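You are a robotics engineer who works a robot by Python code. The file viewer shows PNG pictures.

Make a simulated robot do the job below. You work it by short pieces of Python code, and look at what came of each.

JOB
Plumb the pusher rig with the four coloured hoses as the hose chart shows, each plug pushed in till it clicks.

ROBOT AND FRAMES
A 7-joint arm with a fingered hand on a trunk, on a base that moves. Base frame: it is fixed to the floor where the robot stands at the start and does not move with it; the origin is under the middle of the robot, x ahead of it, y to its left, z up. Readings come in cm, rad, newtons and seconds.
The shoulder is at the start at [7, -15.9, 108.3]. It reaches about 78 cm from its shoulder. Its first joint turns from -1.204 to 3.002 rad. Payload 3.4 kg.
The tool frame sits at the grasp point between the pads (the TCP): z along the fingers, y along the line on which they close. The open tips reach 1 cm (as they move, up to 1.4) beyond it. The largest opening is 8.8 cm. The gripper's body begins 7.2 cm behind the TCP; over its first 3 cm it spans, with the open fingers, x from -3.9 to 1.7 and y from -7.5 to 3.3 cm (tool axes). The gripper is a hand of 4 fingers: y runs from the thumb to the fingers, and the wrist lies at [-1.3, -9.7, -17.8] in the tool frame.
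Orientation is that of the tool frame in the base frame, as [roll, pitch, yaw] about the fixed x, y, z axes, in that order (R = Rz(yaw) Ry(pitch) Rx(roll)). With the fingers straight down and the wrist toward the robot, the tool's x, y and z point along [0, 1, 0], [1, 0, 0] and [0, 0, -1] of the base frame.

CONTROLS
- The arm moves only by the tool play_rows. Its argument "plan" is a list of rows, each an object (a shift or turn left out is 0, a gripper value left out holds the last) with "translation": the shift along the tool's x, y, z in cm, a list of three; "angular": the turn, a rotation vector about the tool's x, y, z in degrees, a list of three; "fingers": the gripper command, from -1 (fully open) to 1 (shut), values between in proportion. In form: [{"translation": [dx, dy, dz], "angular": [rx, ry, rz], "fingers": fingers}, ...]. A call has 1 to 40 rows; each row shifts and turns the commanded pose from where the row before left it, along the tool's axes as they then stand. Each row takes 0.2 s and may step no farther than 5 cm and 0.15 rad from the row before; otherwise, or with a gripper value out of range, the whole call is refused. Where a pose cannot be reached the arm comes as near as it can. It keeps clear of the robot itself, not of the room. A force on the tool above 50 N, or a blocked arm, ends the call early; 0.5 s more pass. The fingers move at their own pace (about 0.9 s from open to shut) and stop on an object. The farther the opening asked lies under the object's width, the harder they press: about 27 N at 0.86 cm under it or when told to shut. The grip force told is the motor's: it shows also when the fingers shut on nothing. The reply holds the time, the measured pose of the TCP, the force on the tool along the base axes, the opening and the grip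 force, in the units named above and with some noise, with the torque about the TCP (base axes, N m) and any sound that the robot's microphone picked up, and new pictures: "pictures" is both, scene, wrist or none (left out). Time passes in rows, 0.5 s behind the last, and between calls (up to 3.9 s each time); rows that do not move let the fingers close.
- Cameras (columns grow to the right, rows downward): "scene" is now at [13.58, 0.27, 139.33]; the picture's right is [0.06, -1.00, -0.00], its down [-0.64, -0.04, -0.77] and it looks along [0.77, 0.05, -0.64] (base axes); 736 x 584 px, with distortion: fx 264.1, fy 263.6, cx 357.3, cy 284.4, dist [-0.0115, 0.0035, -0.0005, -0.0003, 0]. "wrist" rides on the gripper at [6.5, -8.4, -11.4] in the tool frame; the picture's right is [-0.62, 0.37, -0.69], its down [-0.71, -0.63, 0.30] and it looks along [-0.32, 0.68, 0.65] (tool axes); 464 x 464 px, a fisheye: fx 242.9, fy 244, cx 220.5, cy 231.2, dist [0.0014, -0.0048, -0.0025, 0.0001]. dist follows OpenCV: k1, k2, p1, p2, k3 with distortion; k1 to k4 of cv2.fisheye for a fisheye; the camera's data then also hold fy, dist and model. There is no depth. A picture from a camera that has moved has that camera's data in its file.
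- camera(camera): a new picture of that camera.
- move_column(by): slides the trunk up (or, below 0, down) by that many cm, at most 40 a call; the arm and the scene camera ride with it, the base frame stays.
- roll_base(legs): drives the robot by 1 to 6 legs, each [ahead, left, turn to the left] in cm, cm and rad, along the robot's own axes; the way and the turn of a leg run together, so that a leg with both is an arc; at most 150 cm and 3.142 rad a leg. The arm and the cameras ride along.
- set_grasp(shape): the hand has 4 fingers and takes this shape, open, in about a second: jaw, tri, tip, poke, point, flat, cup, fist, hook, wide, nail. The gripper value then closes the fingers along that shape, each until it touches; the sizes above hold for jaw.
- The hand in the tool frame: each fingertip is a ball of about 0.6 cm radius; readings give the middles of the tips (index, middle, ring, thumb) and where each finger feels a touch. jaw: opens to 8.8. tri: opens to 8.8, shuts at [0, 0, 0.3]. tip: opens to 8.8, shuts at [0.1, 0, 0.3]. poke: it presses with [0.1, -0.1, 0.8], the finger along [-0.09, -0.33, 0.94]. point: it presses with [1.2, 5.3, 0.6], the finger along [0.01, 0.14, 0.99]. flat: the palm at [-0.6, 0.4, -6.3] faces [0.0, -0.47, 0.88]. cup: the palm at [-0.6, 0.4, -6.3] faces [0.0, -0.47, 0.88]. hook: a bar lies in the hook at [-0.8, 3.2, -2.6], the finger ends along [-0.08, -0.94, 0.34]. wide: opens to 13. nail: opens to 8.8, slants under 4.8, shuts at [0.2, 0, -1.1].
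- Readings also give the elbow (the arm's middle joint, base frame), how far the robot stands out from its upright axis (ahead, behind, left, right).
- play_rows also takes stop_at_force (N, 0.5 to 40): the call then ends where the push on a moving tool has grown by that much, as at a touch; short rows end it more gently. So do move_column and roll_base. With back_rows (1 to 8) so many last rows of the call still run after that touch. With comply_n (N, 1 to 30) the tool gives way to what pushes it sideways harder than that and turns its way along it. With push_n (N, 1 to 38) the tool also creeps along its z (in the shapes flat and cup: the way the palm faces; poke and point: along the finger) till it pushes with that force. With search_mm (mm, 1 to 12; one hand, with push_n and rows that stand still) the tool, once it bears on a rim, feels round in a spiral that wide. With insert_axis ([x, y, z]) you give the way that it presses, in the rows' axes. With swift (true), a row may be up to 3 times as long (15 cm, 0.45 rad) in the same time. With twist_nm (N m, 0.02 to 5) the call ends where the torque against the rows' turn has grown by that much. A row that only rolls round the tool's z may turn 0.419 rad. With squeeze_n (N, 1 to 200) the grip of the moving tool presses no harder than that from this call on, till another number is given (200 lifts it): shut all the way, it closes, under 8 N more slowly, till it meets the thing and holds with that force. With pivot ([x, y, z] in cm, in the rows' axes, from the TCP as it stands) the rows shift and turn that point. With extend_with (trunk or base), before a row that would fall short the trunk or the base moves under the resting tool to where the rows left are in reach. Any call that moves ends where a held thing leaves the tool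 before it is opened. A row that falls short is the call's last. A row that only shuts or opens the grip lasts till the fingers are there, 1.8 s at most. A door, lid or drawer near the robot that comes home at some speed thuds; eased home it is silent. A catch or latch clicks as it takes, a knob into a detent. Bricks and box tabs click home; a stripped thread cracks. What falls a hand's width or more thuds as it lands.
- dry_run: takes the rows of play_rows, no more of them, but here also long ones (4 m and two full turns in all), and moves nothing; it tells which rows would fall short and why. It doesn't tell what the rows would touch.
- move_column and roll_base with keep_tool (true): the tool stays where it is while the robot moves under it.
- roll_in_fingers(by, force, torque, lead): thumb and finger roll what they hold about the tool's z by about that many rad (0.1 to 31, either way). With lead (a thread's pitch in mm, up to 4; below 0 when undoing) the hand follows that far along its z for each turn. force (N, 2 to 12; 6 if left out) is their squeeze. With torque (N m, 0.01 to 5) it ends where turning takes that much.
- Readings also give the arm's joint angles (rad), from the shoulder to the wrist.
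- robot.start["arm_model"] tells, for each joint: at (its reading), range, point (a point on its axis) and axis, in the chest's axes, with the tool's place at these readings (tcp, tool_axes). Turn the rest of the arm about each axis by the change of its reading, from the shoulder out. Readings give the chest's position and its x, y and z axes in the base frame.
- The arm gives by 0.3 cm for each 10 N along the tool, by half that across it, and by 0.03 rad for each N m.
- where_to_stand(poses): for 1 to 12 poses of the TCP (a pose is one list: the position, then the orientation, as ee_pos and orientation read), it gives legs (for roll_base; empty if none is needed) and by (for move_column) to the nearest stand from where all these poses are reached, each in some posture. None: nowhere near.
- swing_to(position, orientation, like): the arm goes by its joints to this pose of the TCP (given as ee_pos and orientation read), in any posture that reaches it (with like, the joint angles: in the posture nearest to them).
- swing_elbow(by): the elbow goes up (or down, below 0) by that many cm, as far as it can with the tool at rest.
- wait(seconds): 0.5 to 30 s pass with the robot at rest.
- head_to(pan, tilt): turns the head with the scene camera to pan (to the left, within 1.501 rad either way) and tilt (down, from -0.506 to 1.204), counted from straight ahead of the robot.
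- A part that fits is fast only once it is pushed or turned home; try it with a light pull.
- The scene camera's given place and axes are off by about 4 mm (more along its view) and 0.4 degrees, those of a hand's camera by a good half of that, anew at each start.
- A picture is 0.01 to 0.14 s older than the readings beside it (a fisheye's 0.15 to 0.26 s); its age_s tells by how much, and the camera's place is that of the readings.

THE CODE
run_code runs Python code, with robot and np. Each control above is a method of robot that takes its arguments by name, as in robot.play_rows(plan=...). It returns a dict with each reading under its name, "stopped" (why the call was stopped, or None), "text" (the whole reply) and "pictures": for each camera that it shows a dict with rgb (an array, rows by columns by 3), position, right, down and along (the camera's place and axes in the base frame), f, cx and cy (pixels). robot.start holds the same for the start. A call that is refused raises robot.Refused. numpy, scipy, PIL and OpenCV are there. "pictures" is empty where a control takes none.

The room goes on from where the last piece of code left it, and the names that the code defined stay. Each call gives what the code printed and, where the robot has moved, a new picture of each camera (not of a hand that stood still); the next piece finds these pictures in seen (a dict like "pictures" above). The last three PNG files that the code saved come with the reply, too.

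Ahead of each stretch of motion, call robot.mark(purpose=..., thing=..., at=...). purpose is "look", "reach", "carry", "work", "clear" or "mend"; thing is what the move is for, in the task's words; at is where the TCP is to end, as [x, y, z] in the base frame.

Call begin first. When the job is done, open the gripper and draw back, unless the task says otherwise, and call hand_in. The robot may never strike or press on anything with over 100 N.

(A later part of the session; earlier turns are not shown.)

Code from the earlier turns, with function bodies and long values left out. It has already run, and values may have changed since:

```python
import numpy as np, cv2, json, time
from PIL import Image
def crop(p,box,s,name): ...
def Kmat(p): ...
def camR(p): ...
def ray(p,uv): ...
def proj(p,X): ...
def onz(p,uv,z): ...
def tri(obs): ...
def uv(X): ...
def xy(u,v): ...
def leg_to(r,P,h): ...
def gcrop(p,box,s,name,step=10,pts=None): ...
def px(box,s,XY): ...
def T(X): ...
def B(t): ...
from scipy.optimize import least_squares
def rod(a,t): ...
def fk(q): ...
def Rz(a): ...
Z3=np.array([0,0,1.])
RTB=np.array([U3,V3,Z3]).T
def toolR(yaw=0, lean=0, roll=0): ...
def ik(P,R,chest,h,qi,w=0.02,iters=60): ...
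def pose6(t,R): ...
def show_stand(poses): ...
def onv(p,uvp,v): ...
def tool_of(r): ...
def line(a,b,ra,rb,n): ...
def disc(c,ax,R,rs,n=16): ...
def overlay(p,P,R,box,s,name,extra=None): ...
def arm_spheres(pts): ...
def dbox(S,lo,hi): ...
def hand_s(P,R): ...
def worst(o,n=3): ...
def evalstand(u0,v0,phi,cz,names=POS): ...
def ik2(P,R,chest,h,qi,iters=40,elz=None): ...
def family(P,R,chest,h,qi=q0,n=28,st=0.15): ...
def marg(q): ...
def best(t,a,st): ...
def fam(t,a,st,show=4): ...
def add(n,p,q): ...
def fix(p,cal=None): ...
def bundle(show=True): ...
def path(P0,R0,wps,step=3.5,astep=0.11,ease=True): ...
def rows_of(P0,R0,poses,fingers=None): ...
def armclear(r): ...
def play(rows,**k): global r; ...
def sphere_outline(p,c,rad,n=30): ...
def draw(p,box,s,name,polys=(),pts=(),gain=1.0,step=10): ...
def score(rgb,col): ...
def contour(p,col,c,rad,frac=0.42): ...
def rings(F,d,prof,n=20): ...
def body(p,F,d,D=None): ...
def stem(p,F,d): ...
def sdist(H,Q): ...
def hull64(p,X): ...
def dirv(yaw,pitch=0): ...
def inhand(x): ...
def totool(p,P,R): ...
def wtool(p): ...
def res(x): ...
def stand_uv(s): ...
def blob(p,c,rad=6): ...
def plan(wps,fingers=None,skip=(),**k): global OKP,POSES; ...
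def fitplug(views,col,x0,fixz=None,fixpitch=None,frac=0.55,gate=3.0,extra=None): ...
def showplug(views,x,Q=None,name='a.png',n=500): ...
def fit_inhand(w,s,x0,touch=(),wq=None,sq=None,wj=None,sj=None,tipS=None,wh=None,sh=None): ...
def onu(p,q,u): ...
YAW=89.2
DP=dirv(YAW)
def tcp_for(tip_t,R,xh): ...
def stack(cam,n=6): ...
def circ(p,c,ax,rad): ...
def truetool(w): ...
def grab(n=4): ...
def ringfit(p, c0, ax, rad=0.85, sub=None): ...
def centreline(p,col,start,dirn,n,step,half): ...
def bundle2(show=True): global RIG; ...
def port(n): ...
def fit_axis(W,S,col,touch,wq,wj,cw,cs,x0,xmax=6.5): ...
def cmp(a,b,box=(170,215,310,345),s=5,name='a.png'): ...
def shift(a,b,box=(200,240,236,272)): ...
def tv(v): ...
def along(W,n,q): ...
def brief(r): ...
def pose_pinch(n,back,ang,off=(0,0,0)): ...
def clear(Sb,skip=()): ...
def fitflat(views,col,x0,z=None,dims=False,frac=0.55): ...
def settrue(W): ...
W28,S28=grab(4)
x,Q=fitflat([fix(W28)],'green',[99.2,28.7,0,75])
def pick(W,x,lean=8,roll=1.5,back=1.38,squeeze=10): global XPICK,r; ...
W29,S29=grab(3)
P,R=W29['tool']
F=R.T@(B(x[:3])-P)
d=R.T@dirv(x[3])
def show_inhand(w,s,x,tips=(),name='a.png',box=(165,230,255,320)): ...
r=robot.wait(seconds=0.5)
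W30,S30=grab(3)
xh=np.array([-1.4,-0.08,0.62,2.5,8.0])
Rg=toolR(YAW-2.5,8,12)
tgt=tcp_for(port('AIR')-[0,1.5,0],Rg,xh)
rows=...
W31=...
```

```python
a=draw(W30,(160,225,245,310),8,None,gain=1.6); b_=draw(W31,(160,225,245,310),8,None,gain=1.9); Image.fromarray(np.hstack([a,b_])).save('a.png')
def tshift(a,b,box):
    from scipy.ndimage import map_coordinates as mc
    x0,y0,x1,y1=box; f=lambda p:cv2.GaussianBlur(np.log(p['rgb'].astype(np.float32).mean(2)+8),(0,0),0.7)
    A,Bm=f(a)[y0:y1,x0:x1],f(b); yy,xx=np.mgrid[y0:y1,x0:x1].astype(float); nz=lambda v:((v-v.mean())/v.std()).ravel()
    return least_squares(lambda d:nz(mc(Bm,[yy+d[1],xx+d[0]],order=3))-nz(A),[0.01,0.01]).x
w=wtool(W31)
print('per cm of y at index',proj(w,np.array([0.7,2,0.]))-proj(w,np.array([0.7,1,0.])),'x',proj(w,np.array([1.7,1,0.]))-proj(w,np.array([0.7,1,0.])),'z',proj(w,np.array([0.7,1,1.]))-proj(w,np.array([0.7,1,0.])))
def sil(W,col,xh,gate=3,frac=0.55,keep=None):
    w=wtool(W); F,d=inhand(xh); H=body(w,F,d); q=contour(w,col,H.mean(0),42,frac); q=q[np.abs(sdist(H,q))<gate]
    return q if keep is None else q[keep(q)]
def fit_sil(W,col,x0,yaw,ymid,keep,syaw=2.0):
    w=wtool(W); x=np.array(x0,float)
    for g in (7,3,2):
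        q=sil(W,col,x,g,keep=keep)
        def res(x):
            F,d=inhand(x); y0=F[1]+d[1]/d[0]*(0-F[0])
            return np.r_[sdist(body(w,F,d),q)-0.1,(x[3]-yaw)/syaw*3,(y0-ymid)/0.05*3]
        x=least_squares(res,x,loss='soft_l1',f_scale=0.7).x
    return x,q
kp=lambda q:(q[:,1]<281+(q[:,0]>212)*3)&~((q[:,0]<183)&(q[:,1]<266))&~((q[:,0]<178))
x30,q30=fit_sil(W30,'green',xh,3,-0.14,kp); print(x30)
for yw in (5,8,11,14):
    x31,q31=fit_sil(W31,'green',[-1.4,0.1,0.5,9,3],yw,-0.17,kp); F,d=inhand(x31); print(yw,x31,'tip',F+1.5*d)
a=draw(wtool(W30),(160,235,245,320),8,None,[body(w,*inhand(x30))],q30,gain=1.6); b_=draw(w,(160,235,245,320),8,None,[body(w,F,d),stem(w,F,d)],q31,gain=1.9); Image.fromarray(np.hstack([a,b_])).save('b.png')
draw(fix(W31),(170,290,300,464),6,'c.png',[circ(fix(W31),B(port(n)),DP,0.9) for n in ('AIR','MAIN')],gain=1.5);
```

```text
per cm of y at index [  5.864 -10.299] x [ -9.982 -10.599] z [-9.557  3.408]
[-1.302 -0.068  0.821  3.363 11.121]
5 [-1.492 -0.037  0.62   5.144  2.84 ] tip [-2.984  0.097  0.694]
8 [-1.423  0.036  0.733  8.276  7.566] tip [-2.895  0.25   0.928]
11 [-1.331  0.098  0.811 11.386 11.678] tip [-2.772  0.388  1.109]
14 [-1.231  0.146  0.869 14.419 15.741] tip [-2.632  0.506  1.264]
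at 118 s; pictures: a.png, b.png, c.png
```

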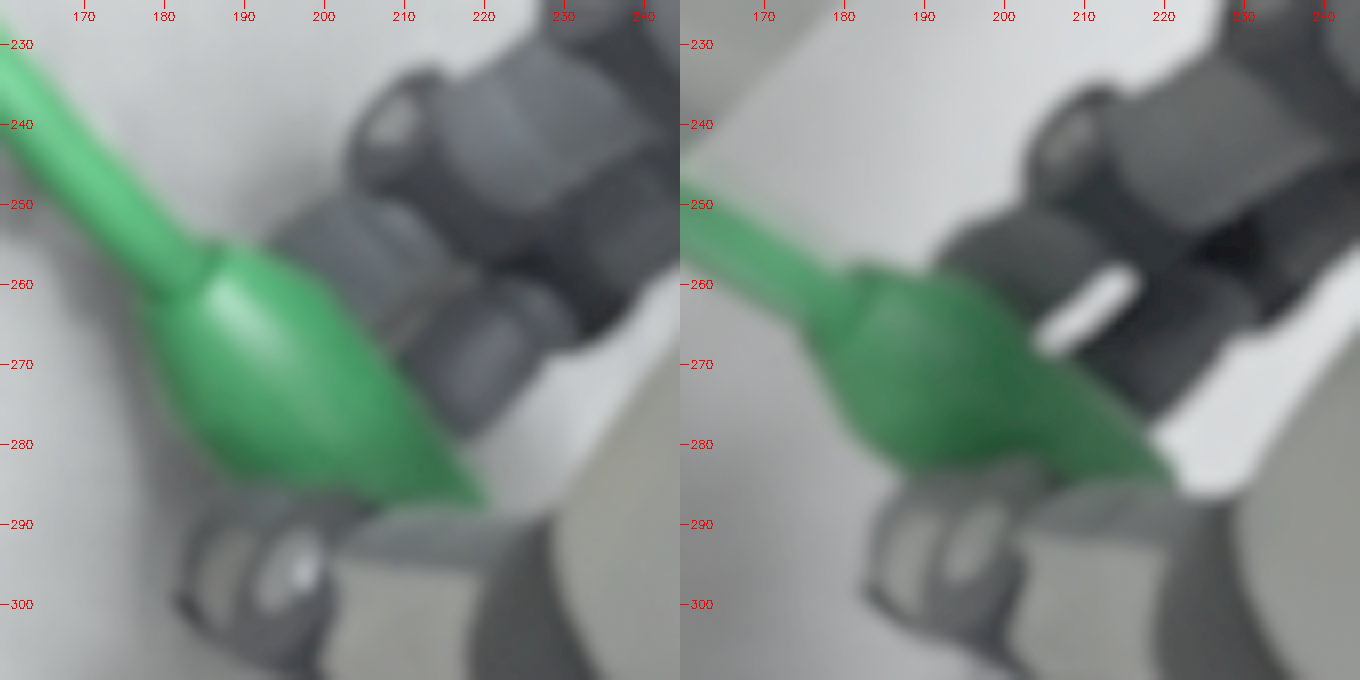

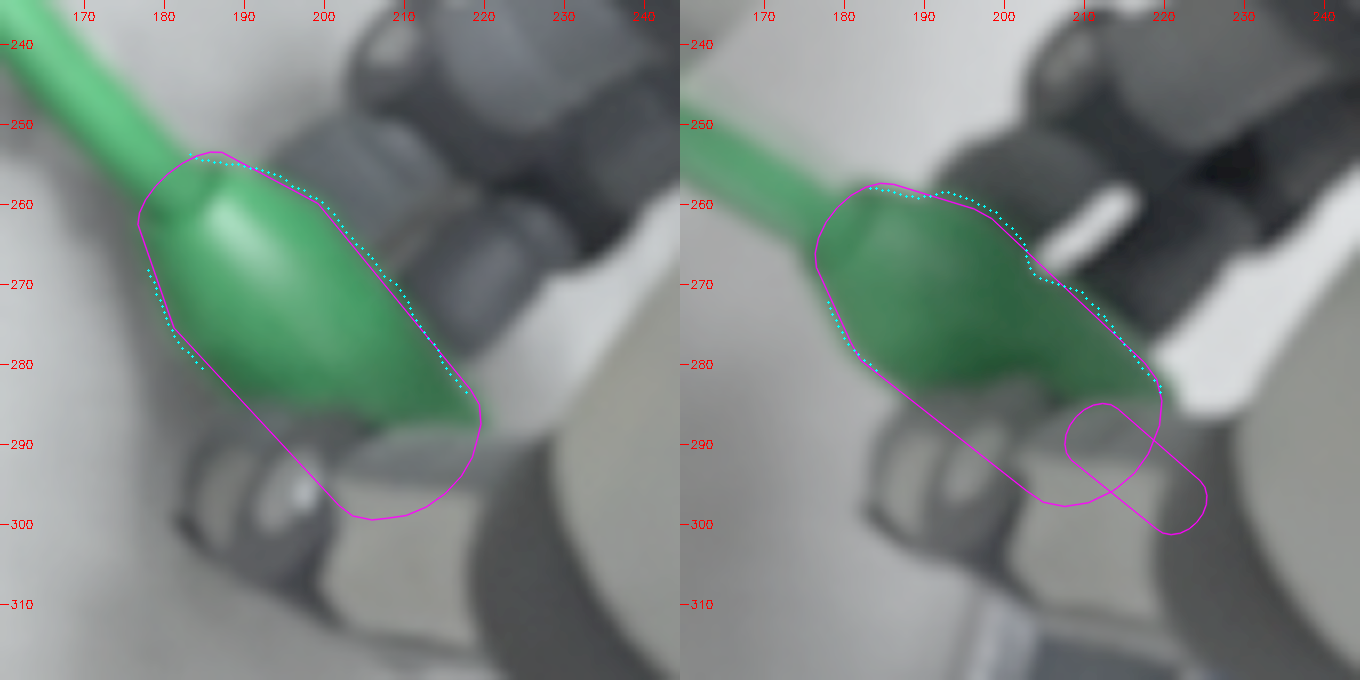

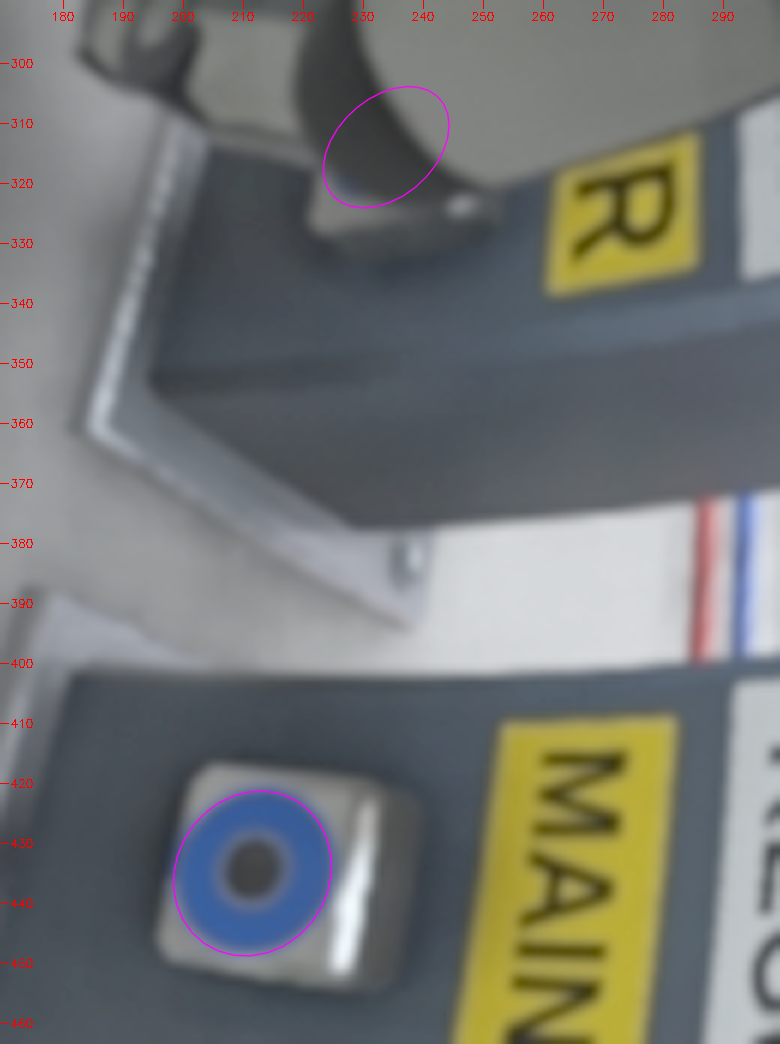

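```python
print('index',tshift(W30,W31,(194,232,216,258)),'middle',tshift(W30,W31,(214,256,236,276)))
def refine(W,names,subs={}):
    # correct the picture's noisy position from the collars it shows
    p=fix(W); obs=[(n,ringfit(W,B(port(n)),DP,0.9,subs.get(n))[0]) for n in names]
    f=least_squares(lambda t:np.r_[np.concatenate([(proj(p,B(port(n))-t)-q)/0.7 for n,q in obs]),t/0.09],np.zeros(3)); print('pose correction',RTB.T@f.x,[(q-proj(p,B(port(n)))).round(1) for n,q in obs])
    P,R=truetool(W); return P+f.x,R
def align_rows(P,R,xh,n,depths,gap=0.3):
    F,d=inhand(xh); tip=F+1.5*d; dw=R@d; ax=np.cross(dw,DP); ang=np.arcsin(np.linalg.norm(ax)); Rn=rod(ax/np.linalg.norm(ax),ang)@R
    mouth=B(port(n))-0.1*DP; print('mouth in tool',R.T@(mouth-P),'tip',tip,'turn deg',np.degrees(ang))
    poses=path(P,R,[(mouth-gap*DP-Rn@tip,Rn)],step=0.5,astep=0.05,ease=False)+[(mouth+s*DP-Rn@tip,Rn) for s in depths]
    print(worst(clear(hand_s(mouth+1.5*DP-Rn@tip,Rn),('table',)),3))
    return rows_of(P,R,poses)
P,R=refine(W31,['MAIN'])
xh=np.array([-1.41,0.04,0.70,8.3,7.8])
rows=align_rows(P,R,xh,'AIR',[-0.05,0.2,0.45,0.7])
robot.mark(purpose="work",thing="green hose's plug into blower AIR",at=B([50.8,32.7,87.5]).round(1).tolist())
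play(rows+[{},{}],stop_at_force=4)
W32,S32=grab(4); cmp(W31,W32,(150,215,300,365),4.7)
P,R=refine(W32,['MAIN']); print('mouth in tool',R.T@(B(port('AIR'))-0.1*DP-P),R.T@DP)
```

```text
index [-0.024  1.571] middle [ 1.133 -2.363]
pose correction [ 0.025 -0.007 -0.012] [array([ 0.4, -0.4])]
mouth in tool [-4.001  0.046  1.018] tip [-2.881  0.255  0.901] turn deg 5.696900984607239
[('blower', 0.4, 68), ('fAIR', 1.3, 59), ('nozzle', 1.7, 39)]
t 120.7 | TCP [50.55 31.33 87.56] F(u,v,z) [-0.  -2.3  0.9] mean None open 0.95 grip 10.1
  q [1.55, 0.375, 1.023, 1.108, -0.625, -0.283, -0.969] elbow [ 85.  13. 117.] base [ 75.6 -27. ] 21.5 chest z 118.44
   fingertips: [[0.74, 0.92, 0.39], [-0.76, 1.02, 0.35], [-2.18, -0.35, -5.48], [0.08, -1.21, 0.18]]
   touch: [[0.79, 0.52, 0.28], [-0.83, 0.6, 0.47], -, [0.08, -0.93, 0.38]]
   stopped in row 7: the force on the tool changed by as much as was asked; the commanded pose now lies on the row's line, as far along as the tool got
pose correction [-0.05   0.047  0.062] [array([-1.8,  0.8])]
mouth in tool [-2.614  0.119  0.802] [-0.98   0.142  0.137]
at 121 s; pictures: scene, wrist, a.png
```

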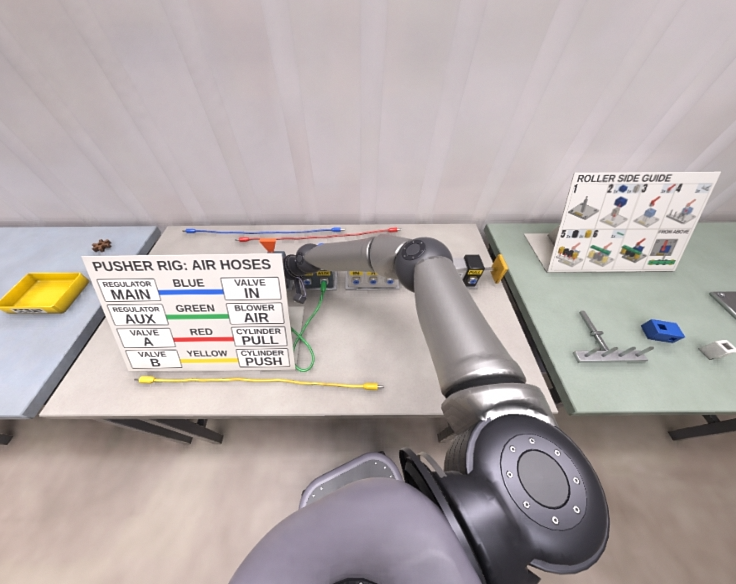

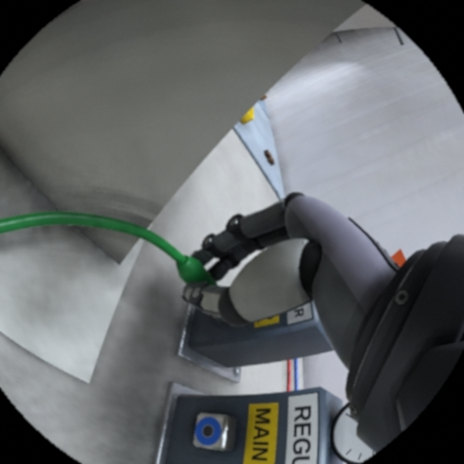

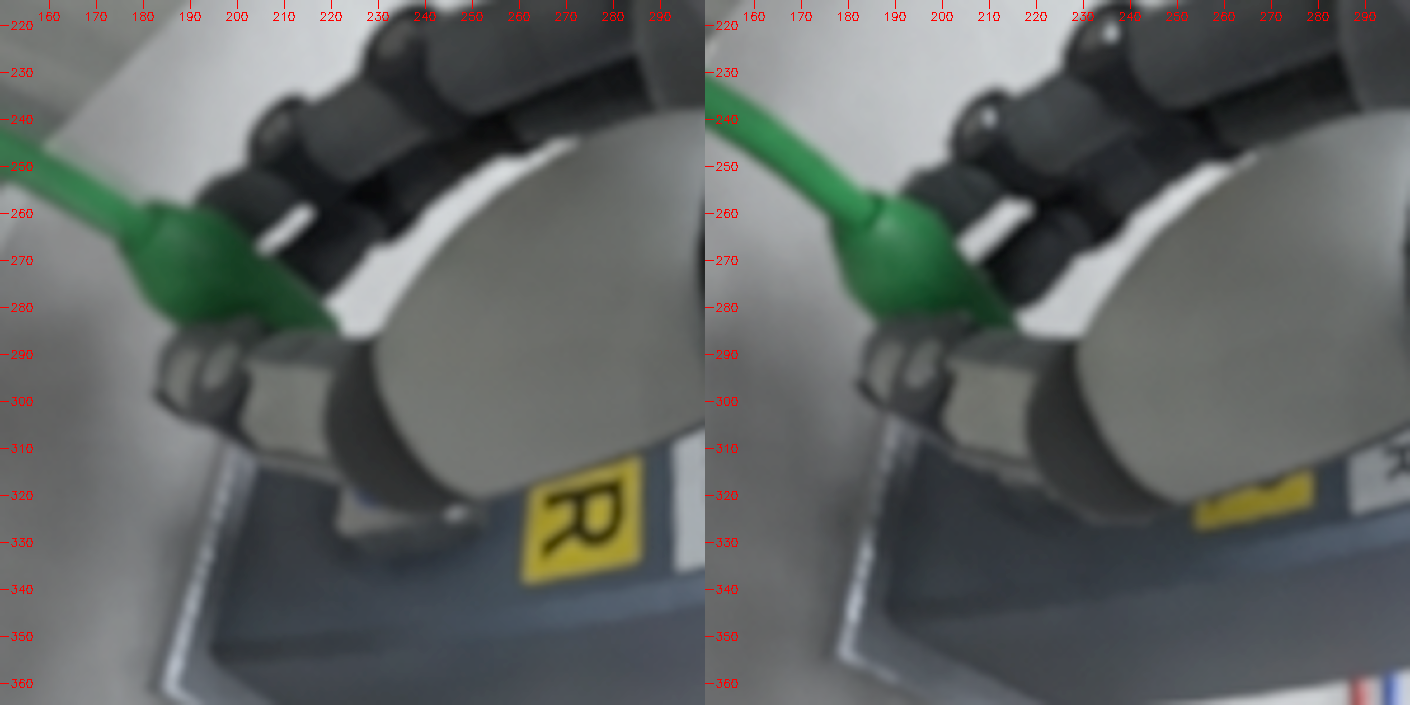

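```python
print('index',tshift(W30,W32,(194,232,216,258)),'middle',tshift(W30,W32,(214,256,236,276)),'thumb',tshift(W30,W32,(180,286,206,310)),tshift(W30,W31,(180,286,206,310)))
for yw in (-8,-4,0,4,8):
    x32,q32=fit_sil(W32,'green',[-1.4,-0.1,0.8,0,10],yw,-0.19,kp); F,d=inhand(x32); print(yw,x32,'tip',F+1.5*d)
ims=[draw(W,(165,230,235,310),7,None,[body(wtool(W30),*inhand(x30))],gain=g) for W,g in ((W30,1.5),(W31,1.9),(W32,1.7))]
Image.fromarray(np.hstack(ims)).save('a.png')
r=robot.wait(seconds=1.0); brief(r); print(r['moment'])
```

```text
index [-0.563  0.35 ] middle [ 1.883 -0.904] thumb [ 0.955 -3.525] [ 1.607 -3.156]
-8 [-1.497 -0.401  0.778 -7.996  2.526] tip [-2.981 -0.61   0.843]
-4 [-1.463 -0.292  0.903 -3.971  7.55 ] tip [-2.947 -0.395  1.1  ]
0 [-1.382 -0.188  1.034  0.105 13.096] tip [-2.843 -0.185  1.374]
4 [-1.276 -0.097  1.111  4.177 17.762] tip [-2.701  0.007  1.567]
8 [-1.134 -0.026  1.17   8.184 22.519] tip [-2.507  0.171  1.74 ]
t 121.7 | TCP [50.56 31.32 87.56] F(u,v,z) [-0.4 -3.1  0.9] mean [-0.3 -2.4  0.2] open 0.95 grip 10.2
  q [1.55, 0.375, 1.023, 1.108, -0.625, -0.283, -0.969] elbow [ 85.  13. 117.] base [ 75.6 -27. ] 21.5 chest z 118.44
   fingertips: [[0.74, 0.92, 0.39], [-0.74, 1.01, 0.3], [-2.18, -0.35, -5.48], [0.08, -1.21, 0.18]]
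   touch: [[0.87, 0.53, 0.31], [-0.91, 0.65, 0.48], -, [0.12, -0.9, 0.32]]
[-0.01, -0.03, 0.05]
at 122 s; pictures: scene, wrist, a.png
```

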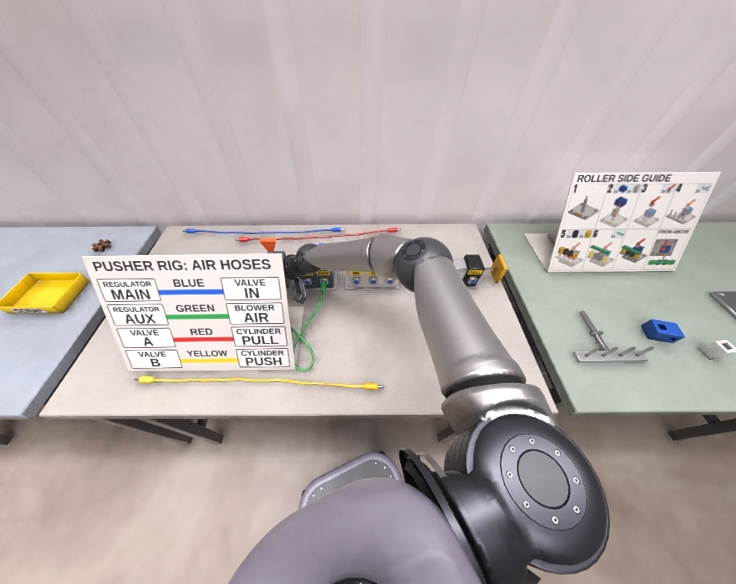

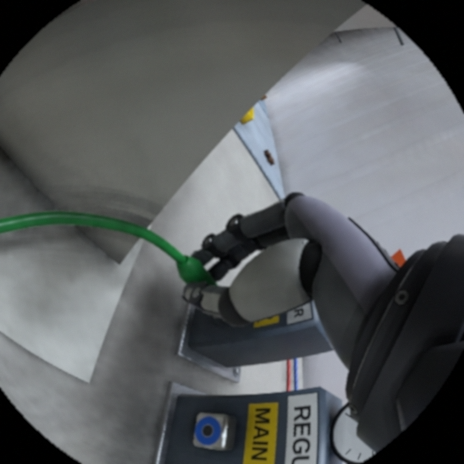

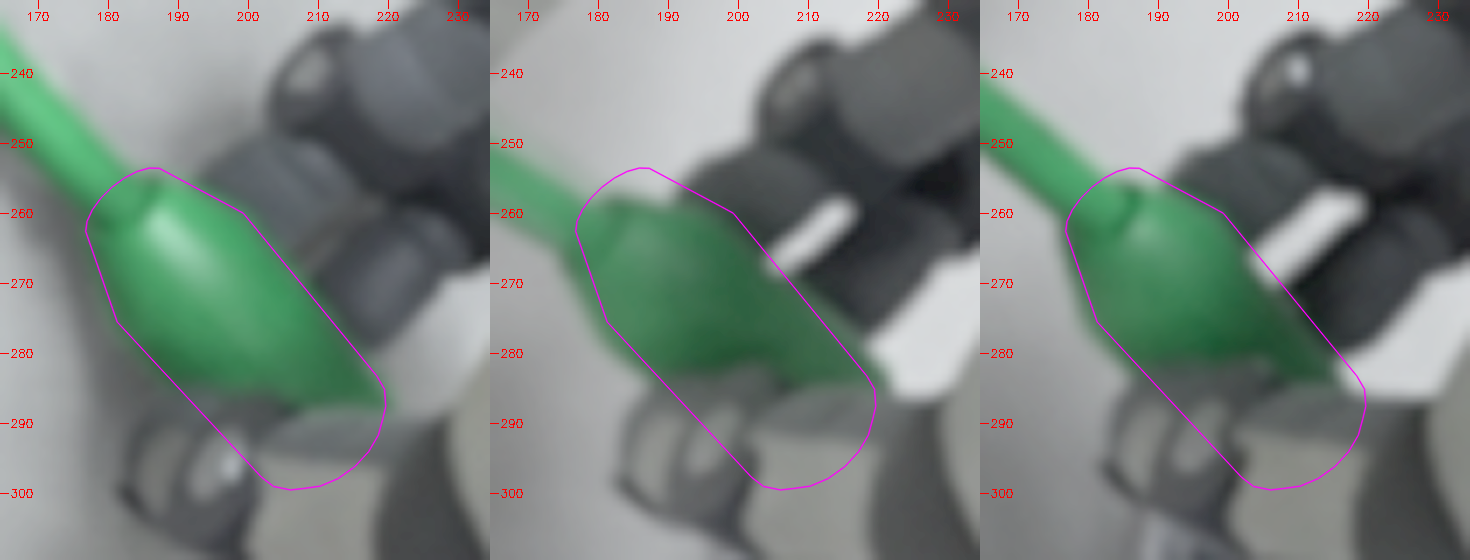

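```python
robot.mark(purpose="mend",thing="green hose's plug at blower AIR",at=B([50.6,30.7,88]).round(1).tolist())
P,R=refine(W32,['MAIN']); xh=np.array([-1.32,-0.12,1.05,3,16]); F,d=inhand(xh); tip=F+1.5*d
Rn=R@rod(np.array([0,1.,0]),np.radians(-7)); mouth=B(port('AIR'))-0.1*DP
poses=[(P-0.55*DP,R)]+path(P-0.55*DP,R,[(mouth-0.35*DP-Rn@tip,Rn)],step=0.5,astep=0.06,ease=False)
print(worst(clear(hand_s(*poses[-1]),('table',)),3))
play(rows_of(P,R,poses))
W33,S33=grab(5)
print('index',tshift(W32,W33,(194,232,216,258)),'middle',tshift(W32,W33,(214,256,236,276)),'thumb',tshift(W32,W33,(180,286,206,310)))
for yw in (0,4,8,12):
    x33,q33=fit_sil(W33,'green',[-1.4,-0.1,0.9,4,15],yw,-0.17,kp); F,d=inhand(x33); print(yw,x33,'tip',F+1.5*d)
ims=[draw(W,(165,230,235,310),7,None,[body(wtool(W30),*inhand(x30))],gain=g) for W,g in ((W31,1.9),(W32,1.7),(W33,1.7))]
Image.fromarray(np.hstack(ims)).save('a.png')
P,R=refine(W33,['MAIN']); print('mouth in tool',R.T@(mouth-P),R.T@DP)
```

```text
pose correction [-0.05   0.047  0.062] [array([-1.8,  0.8])]
[('chart', 0.7, 18), ('blower', 2.8, 68), ('rib', 2.8, 26)]
t 123.6 | TCP [50.52 30.6  87.85] F(u,v,z) [0.1 0.4 0. ] mean None open 0.95 grip 10.2
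  q [1.693, 0.326, 0.796, 1.265, -0.644, -0.051, -0.841] elbow [ 84.  13. 119.] base [ 75.6 -27. ] 21.5 chest z 118.44
   fingertips: [[0.74, 0.92, 0.39], [-0.74, 1.01, 0.3], [-2.18, -0.35, -5.48], [0.02, -1.28, 0.21]]
   touch: [[0.83, 0.5, 0.28], [-0.9, 0.75, 0.51], -, [0.12, -0.95, 0.3]]
index [ 0.116 -0.02 ] middle [0.972 0.692] thumb [ 0.587 -0.187]
0 [-1.555 -0.168  1.043  0.038 11.159] tip [-3.026 -0.167  1.333]
4 [-1.457 -0.064  1.15   4.094 16.057] tip [-2.895  0.039  1.564]
8 [-1.321  0.02   1.23   8.074 20.833] tip [-2.711  0.217  1.759]
12 [-1.166  0.082  1.262 12.031 24.99 ] tip [-2.501  0.366  1.885]
pose correction [-0.02   0.035  0.055] [array([-1.4,  0.2])]
mouth in tool [-3.053  0.046  1.612] [-0.957  0.14   0.254]
at 124 s; pictures: scene, wrist, a.png
```

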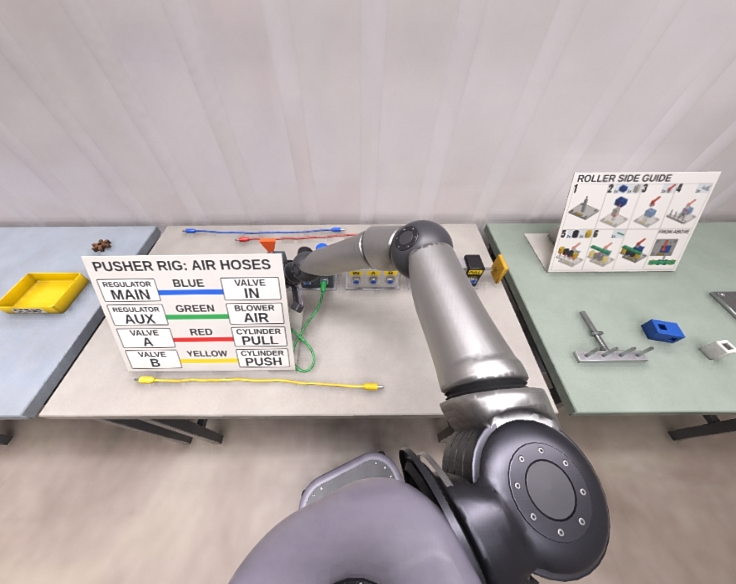

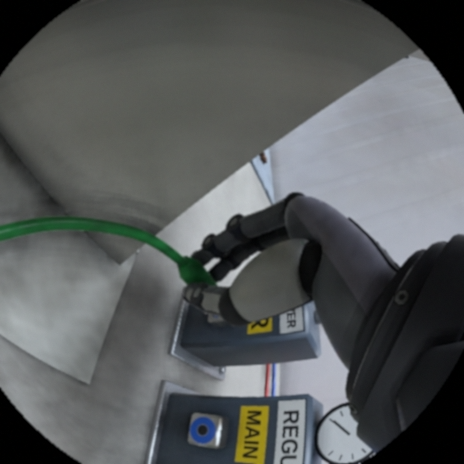

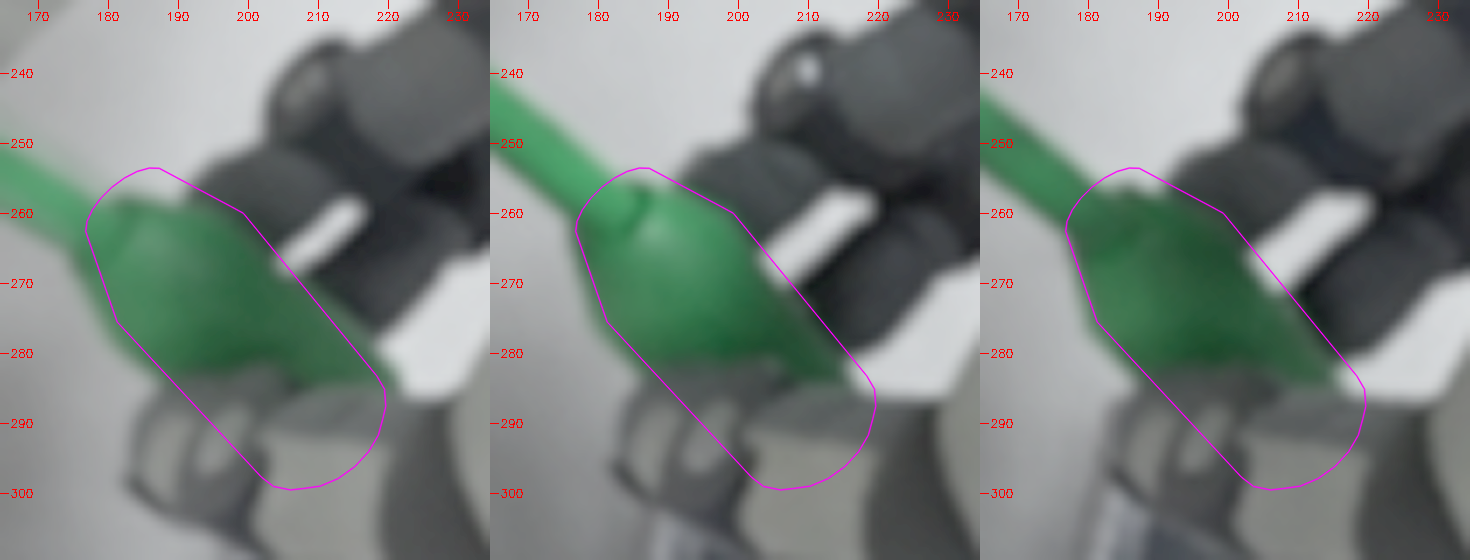

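```python
robot.mark(purpose="work",thing="green hose's plug into blower AIR",at=B([50.6,32.6,87.8]).round(1).tolist())
rows=[{'translation':(R.T@(0.15*DP)+[0,0,0.06]).tolist()}]+[{'translation':(R.T@(0.12*DP)).tolist()}]*6
play(rows+[{},{},{}],stop_at_force=2.2)
W34,S34=grab(5)
print('index',tshift(W33,W34,(194,232,216,258)),'middle',tshift(W33,W34,(214,256,236,276)),'thumb',tshift(W33,W34,(180,286,206,310)))
for yw in (0,4,8):
    x34,q34=fit_sil(W34,'green',[-1.4,-0.1,0.9,4,15],yw,-0.17,kp); F,d=inhand(x34); print(yw,x34,'tip',F+1.5*d)
ims=[draw(W,(165,230,235,310),7,None,[body(wtool(W30),*inhand(x30))],gain=g) for W,g in ((W33,1.7),(W34,1.7))]
Image.fromarray(np.hstack(ims)).save('a.png')
P,R=refine(W34,['MAIN']); print('mouth in tool',R.T@(mouth-P),R.T@DP)
```

```text
t 125.6 | TCP [50.51 31.13 87.83] F(u,v,z) [ 0.6  0.1 -0.5] mean None open 0.77 grip 9.4
  q [1.67, 0.333, 0.827, 1.232, -0.653, -0.079, -0.859] elbow [ 84.  13. 119.] base [ 75.6 -27. ] 21.5 chest z 118.44
   fingertips: [[0.74, 0.92, 0.39], [-0.74, 1.01, 0.3], [-2.18, -0.35, -5.48], [-0.12, -1.29, 0.31]]
   touch: [[0.72, 0.49, 0.35], [-0.98, 0.67, 0.74], -, [0.05, -0.87, 0.35]]
   stopped in row 8: the force on the tool changed by as much as was asked; the commanded pose now lies on the row's line, as far along as the tool got
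index [-0.022  0.059] middle [0.215 0.19 ] thumb [ 1.145 -0.742]
0 [-1.615 -0.168  1.449 -0.023 17.269] tip [-3.047 -0.169  1.894]
4 [-1.502 -0.063  1.528  3.95  21.36 ] tip [-2.896  0.033  2.074]
8 [-1.363  0.022  1.585  7.879 25.345] tip [-2.708  0.208  2.222]
pose correction [0.041 0.007 0.012] [array([-0.2, -0.8])]
mouth in tool [-2.428  0.022  1.409] [-0.957  0.14   0.253]
at 126 s; pictures: scene, wrist, a.png
```

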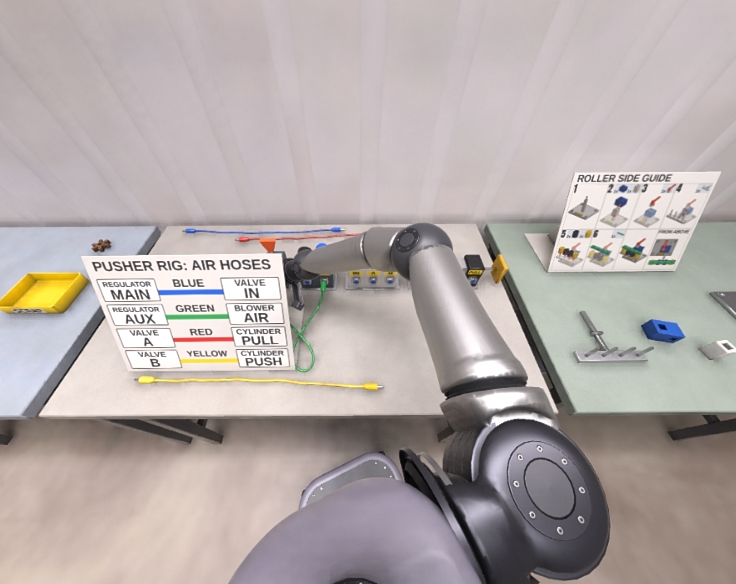

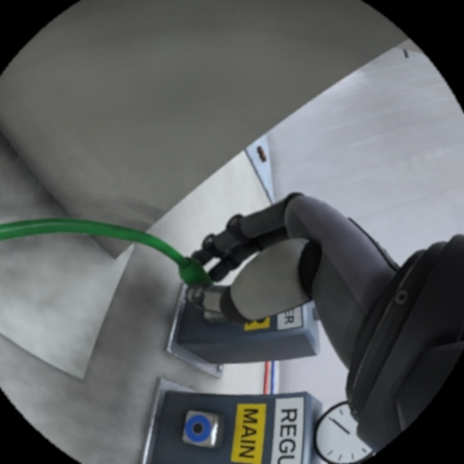

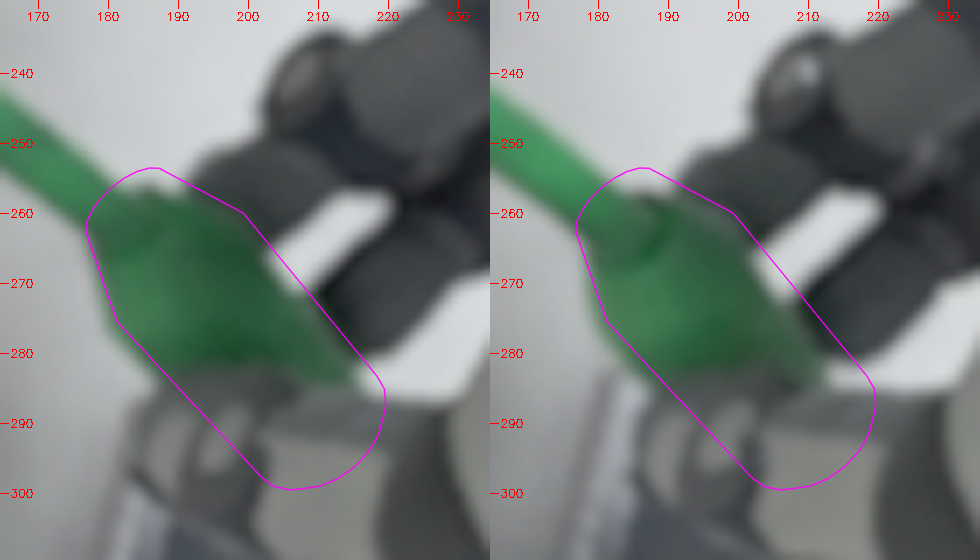

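```python
rows=[{'translation':(R.T@(0.15*DP-0.05*Z3)).tolist()}]*4
play(rows+[{},{},{}],stop_at_force=5)
W35,S35=grab(5)
for yw in (0,4,8):
    x35,q35=fit_sil(W35,'green',[-1.4,-0.1,1.2,4,18],yw,-0.17,kp); F,d=inhand(x35); print(yw,x35,'tip',F+1.5*d)
P,R=refine(W35,['MAIN']); m=R.T@(mouth-P); dd=R.T@DP; print('mouth in tool',m,dd)
ims=[draw(W,(165,230,235,310),7,None,[body(wtool(W),m-0.6*dd,dd)],gain=g) for W,g in ((W34,1.7),(W35,1.7))]
Image.fromarray(np.hstack(ims)).save('a.png')
```

```text
t 127.0 | TCP [50.6  31.29 87.65] F(u,v,z) [-0.2  0.5  0.8] mean None open 0.01 grip 4.0
  q [1.651, 0.335, 0.846, 1.21, -0.658, -0.093, -0.871] elbow [ 84.  13. 119.] base [ 75.6 -27. ] 21.5 chest z 118.44
   fingertips: [[0.69, 0.29, 0.25], [-0.8, 0.52, 0.4], [-2.07, -0.6, -4.71], [0.0, -0.63, 0.28]]
   stopped in row 5: the held thing left the tool; the commanded pose is now the measured one
0 [-1.403 -0.17   1.2   -0.    18.   ] tip [-2.83  -0.17   1.664]
4 [-1.398 -0.072  1.2    4.    18.   ] tip [-2.821  0.027  1.663]
8 [-1.389  0.025  1.2    8.    18.   ] tip [-2.803  0.224  1.659]
pose correction [-0.013 -0.011 -0.018] [array([0.4, 0.3])]
mouth in tool [-2.16   0.009  1.15 ] [-0.957  0.143  0.253]
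at 127 s; pictures: scene, wrist, a.png
```

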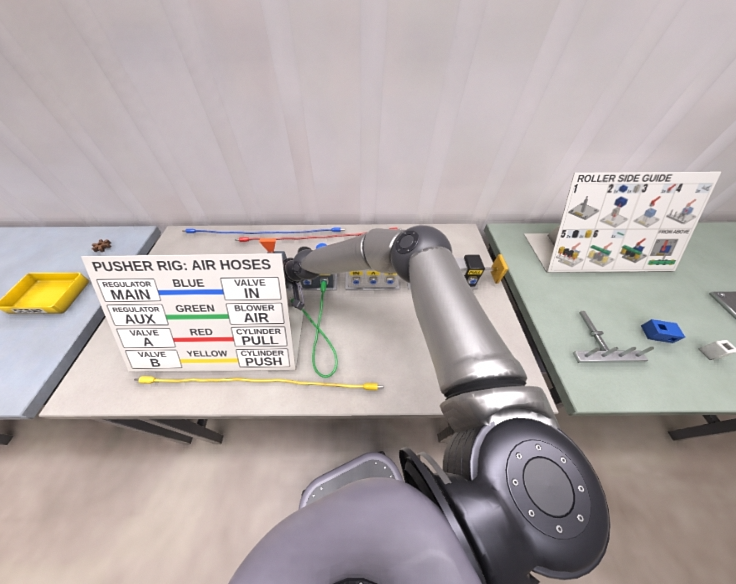

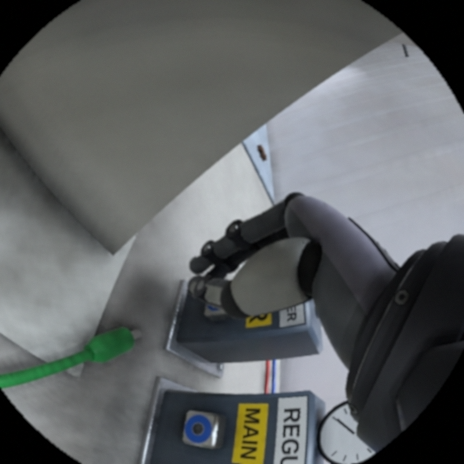

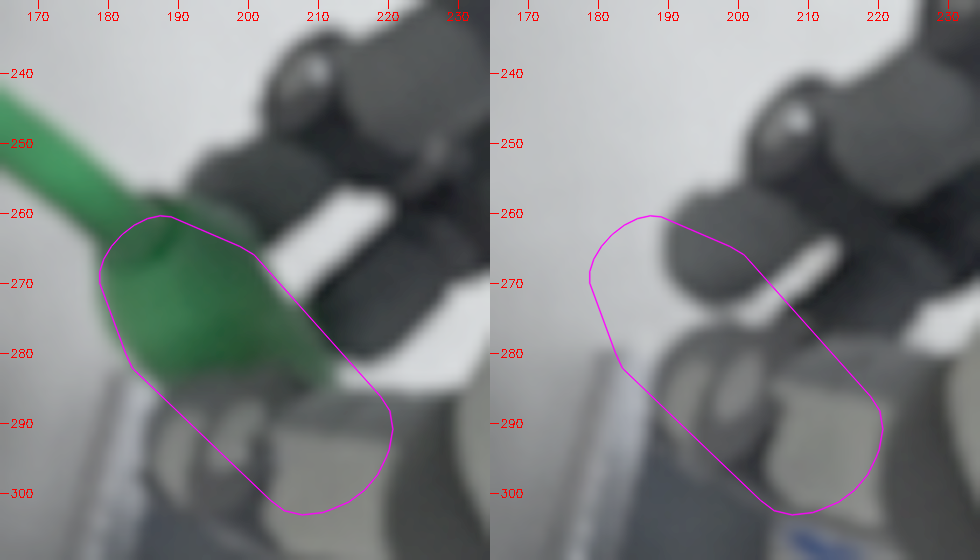

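```python
W35,S35=grab(6)
x0=[*T(onz(fix(W35),(130,337),82.9)),140,0]; print(x0)
x,Q=fitflat([fix(W35)],'green',x0); print(x)
x2,Q2=fitplug([fix(W35)],'green',x); print(x2)
showplug([fix(W35)],x,Q,'a.png',800)
draw(fix(S35),(270,255,370,390),7,'b.png',gain=1.2);
```

```text
[np.float64(54.90069166439938), np.float64(31.017549870619508), np.float64(82.9), 140, 0]
[ 54.986  30.844  82.82  133.444   0.   ]
[ 55.23   30.408  83.249 130.033 -12.41   -0.72 ]
at 127 s; pictures: a.png, b.png
```

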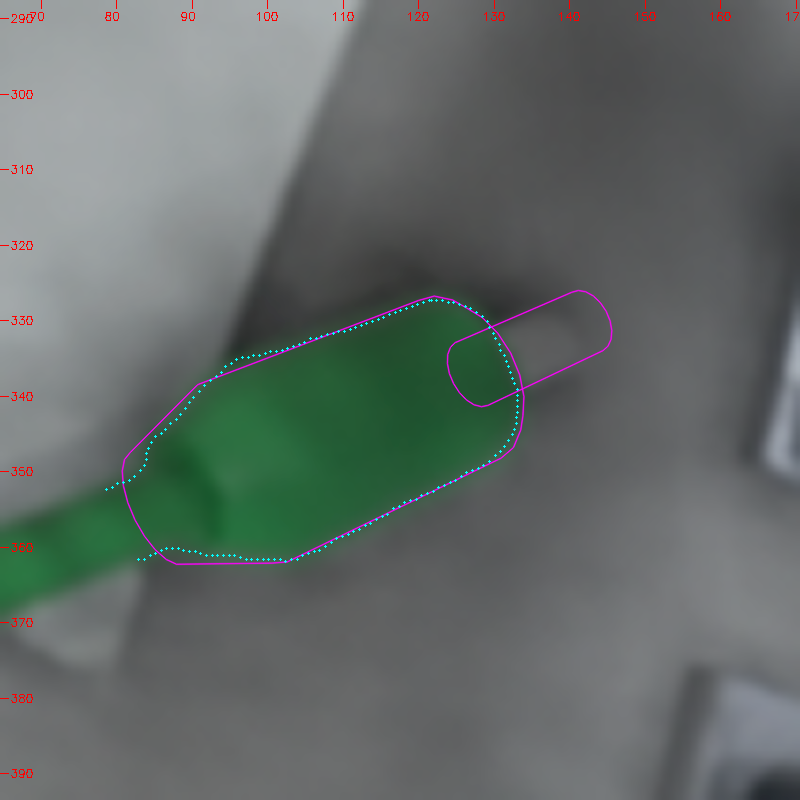

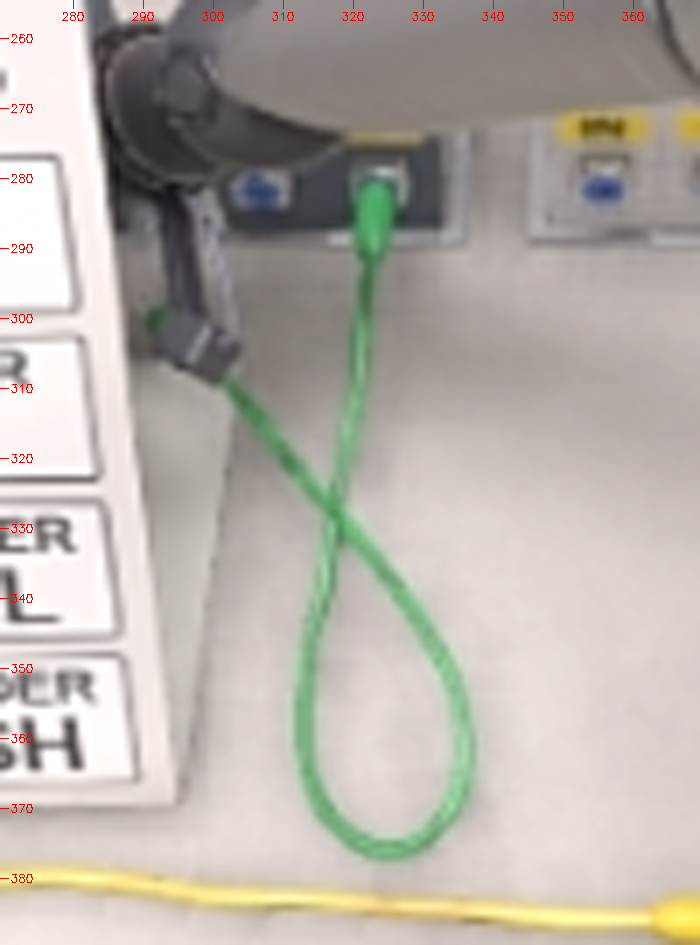

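```python
p=fix(W35); q=contour(p,'green',(110,345),35,0.55); q=q[(q[:,0]>90)&(q[:,0]<140)&(q[:,1]>322)&(q[:,1]<366)]
def res(y):
    F=B([y[0],y[1],y[4]]); d=dirv(y[2],y[3])
    return np.r_[sdist(body(p,F,d),q),(proj(p,F-3.38*d)-[89.3,353])*2,(proj(p,F+1.4*d)-[138.5,334])*2,(y[4]-82.78)*40]
f=least_squares(res,[55,30.8,130,-12,82.8],loss='linear'); y=f.x; print(y); xg=np.array([y[0],y[1],y[4],y[2],y[3]]); showplug([p],xg,[q],'a.png',700)
cen=T(B(xg[:3])-1.25*dirv(xg[3],xg[4])); print(cen)
for yaw in (110,120,130):
  for lean in (5,12,20,28):
    print(yaw,lean,worst(clear(hand_s(B([cen[0],cen[1],83.1]),toolR(yaw,lean,1)),('table',)),3))
```

```text
[ 55.088  30.783 129.723 -10.516  82.774]
[55.874 29.838 83.002]
110 5 [('reg', 0.4, 11), ('regtop', 1.6, 0), ('fMAIN', 2.4, 42)]
110 12 [('reg', 1.7, 11), ('fMAIN', 3.0, 42), ('regtop', 3.0, 11)]
110 20 [('reg', 3.1, 12), ('rib', 3.2, 62), ('plugAUX', 3.5, 41)]
110 28 [('plugAUX', 2.7, 18), ('rib', 3.2, 62), ('fMAIN', 4.0, 45)]
120 5 [('reg', -0.4, 12), ('regtop', 0.4, 0), ('fMAIN', 2.0, 42)]
120 12 [('reg', 0.7, 12), ('regtop', 1.7, 0), ('fMAIN', 2.5, 42)]
120 20 [('reg', 2.0, 12), ('fMAIN', 3.1, 42), ('rib', 3.3, 62)]
120 28 [('plugAUX', 2.9, 16), ('reg', 3.3, 12), ('rib', 3.4, 68)]
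130 5 [('reg', -0.8, 13), ('regtop', -0.3, 0), ('fMAIN', 1.6, 42)]
130 12 [('reg', -0.1, 12), ('regtop', 0.4, 0), ('fMAIN', 2.0, 42)]
130 20 [('reg', 1.0, 12), ('regtop', 1.6, 0), ('fMAIN', 2.5, 42)]
130 28 [('reg', 2.1, 12), ('plugAUX', 2.8, 40), ('fMAIN', 3.0, 42)]
at 127 s; pictures: a.png
```

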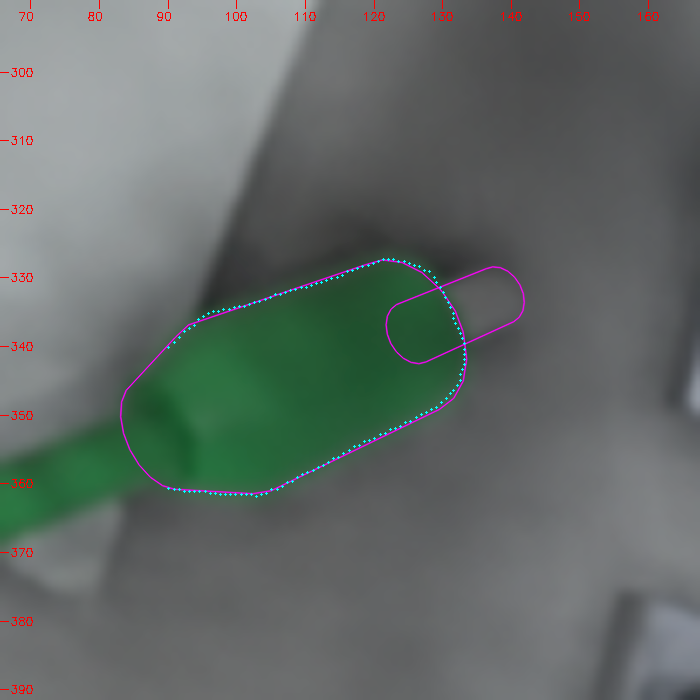

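```python
cen=T(B(xg[:3])-1.12*dirv(xg[3],xg[4])); ang=(125,17,1)
robot.mark(purpose="mend",thing="green hose's second plug",at=B([cen[0],cen[1],83]).round(1).tolist())
r=robot.set_grasp(shape='tip')
rows=plan([([54,30,87.8],(105,17,5)),([cen[0],cen[1]-0.05,86.0],ang),([cen[0],cen[1]-0.05,84.4],ang)],fingers=0.45,skip=('table',),step=1.5,astep=0.09)
if OKP:
    play(rows); print(armclear(r))
    W36,S36=grab(5); showplug([fix(W36)],xg,None,'a.png',700)
    P,R=W36['tool']; print('centre in tool',R.T@(B(cen)-P),T(np.array(r['fingertips'])@R.T+P))
```

```text
12 rows; min hand clearance (('reg', 1.6, 13), 11) every row is in reach
t 131.4 | TCP [55.61 29.9  84.46] F(u,v,z) [ 0.3 -0.2  0.3] mean None open 2.54 grip 0.0
  q [1.391, 0.4, 1.264, 0.897, -0.695, -0.855, -1.819] elbow [ 85.  13. 113.] base [ 75.6 -27. ] 21.5 chest z 118.47
   fingertips: [[-0.07, 1.83, 0.35], [-0.65, -0.32, -4.05], [-2.07, -0.6, -4.71], [0.08, -1.89, 0.16]]
[('regtop', 2.9, 15), ('reg', 5.5, 15)]
centre in tool [0.476 0.068 1.467] [[54.251 29.097 84.233]
 [56.493 29.756 88.576]
 [56.071 30.879 89.62 ]
 [57.419 31.061 84.314]]
at 131 s; pictures: scene, wrist, a.png
```

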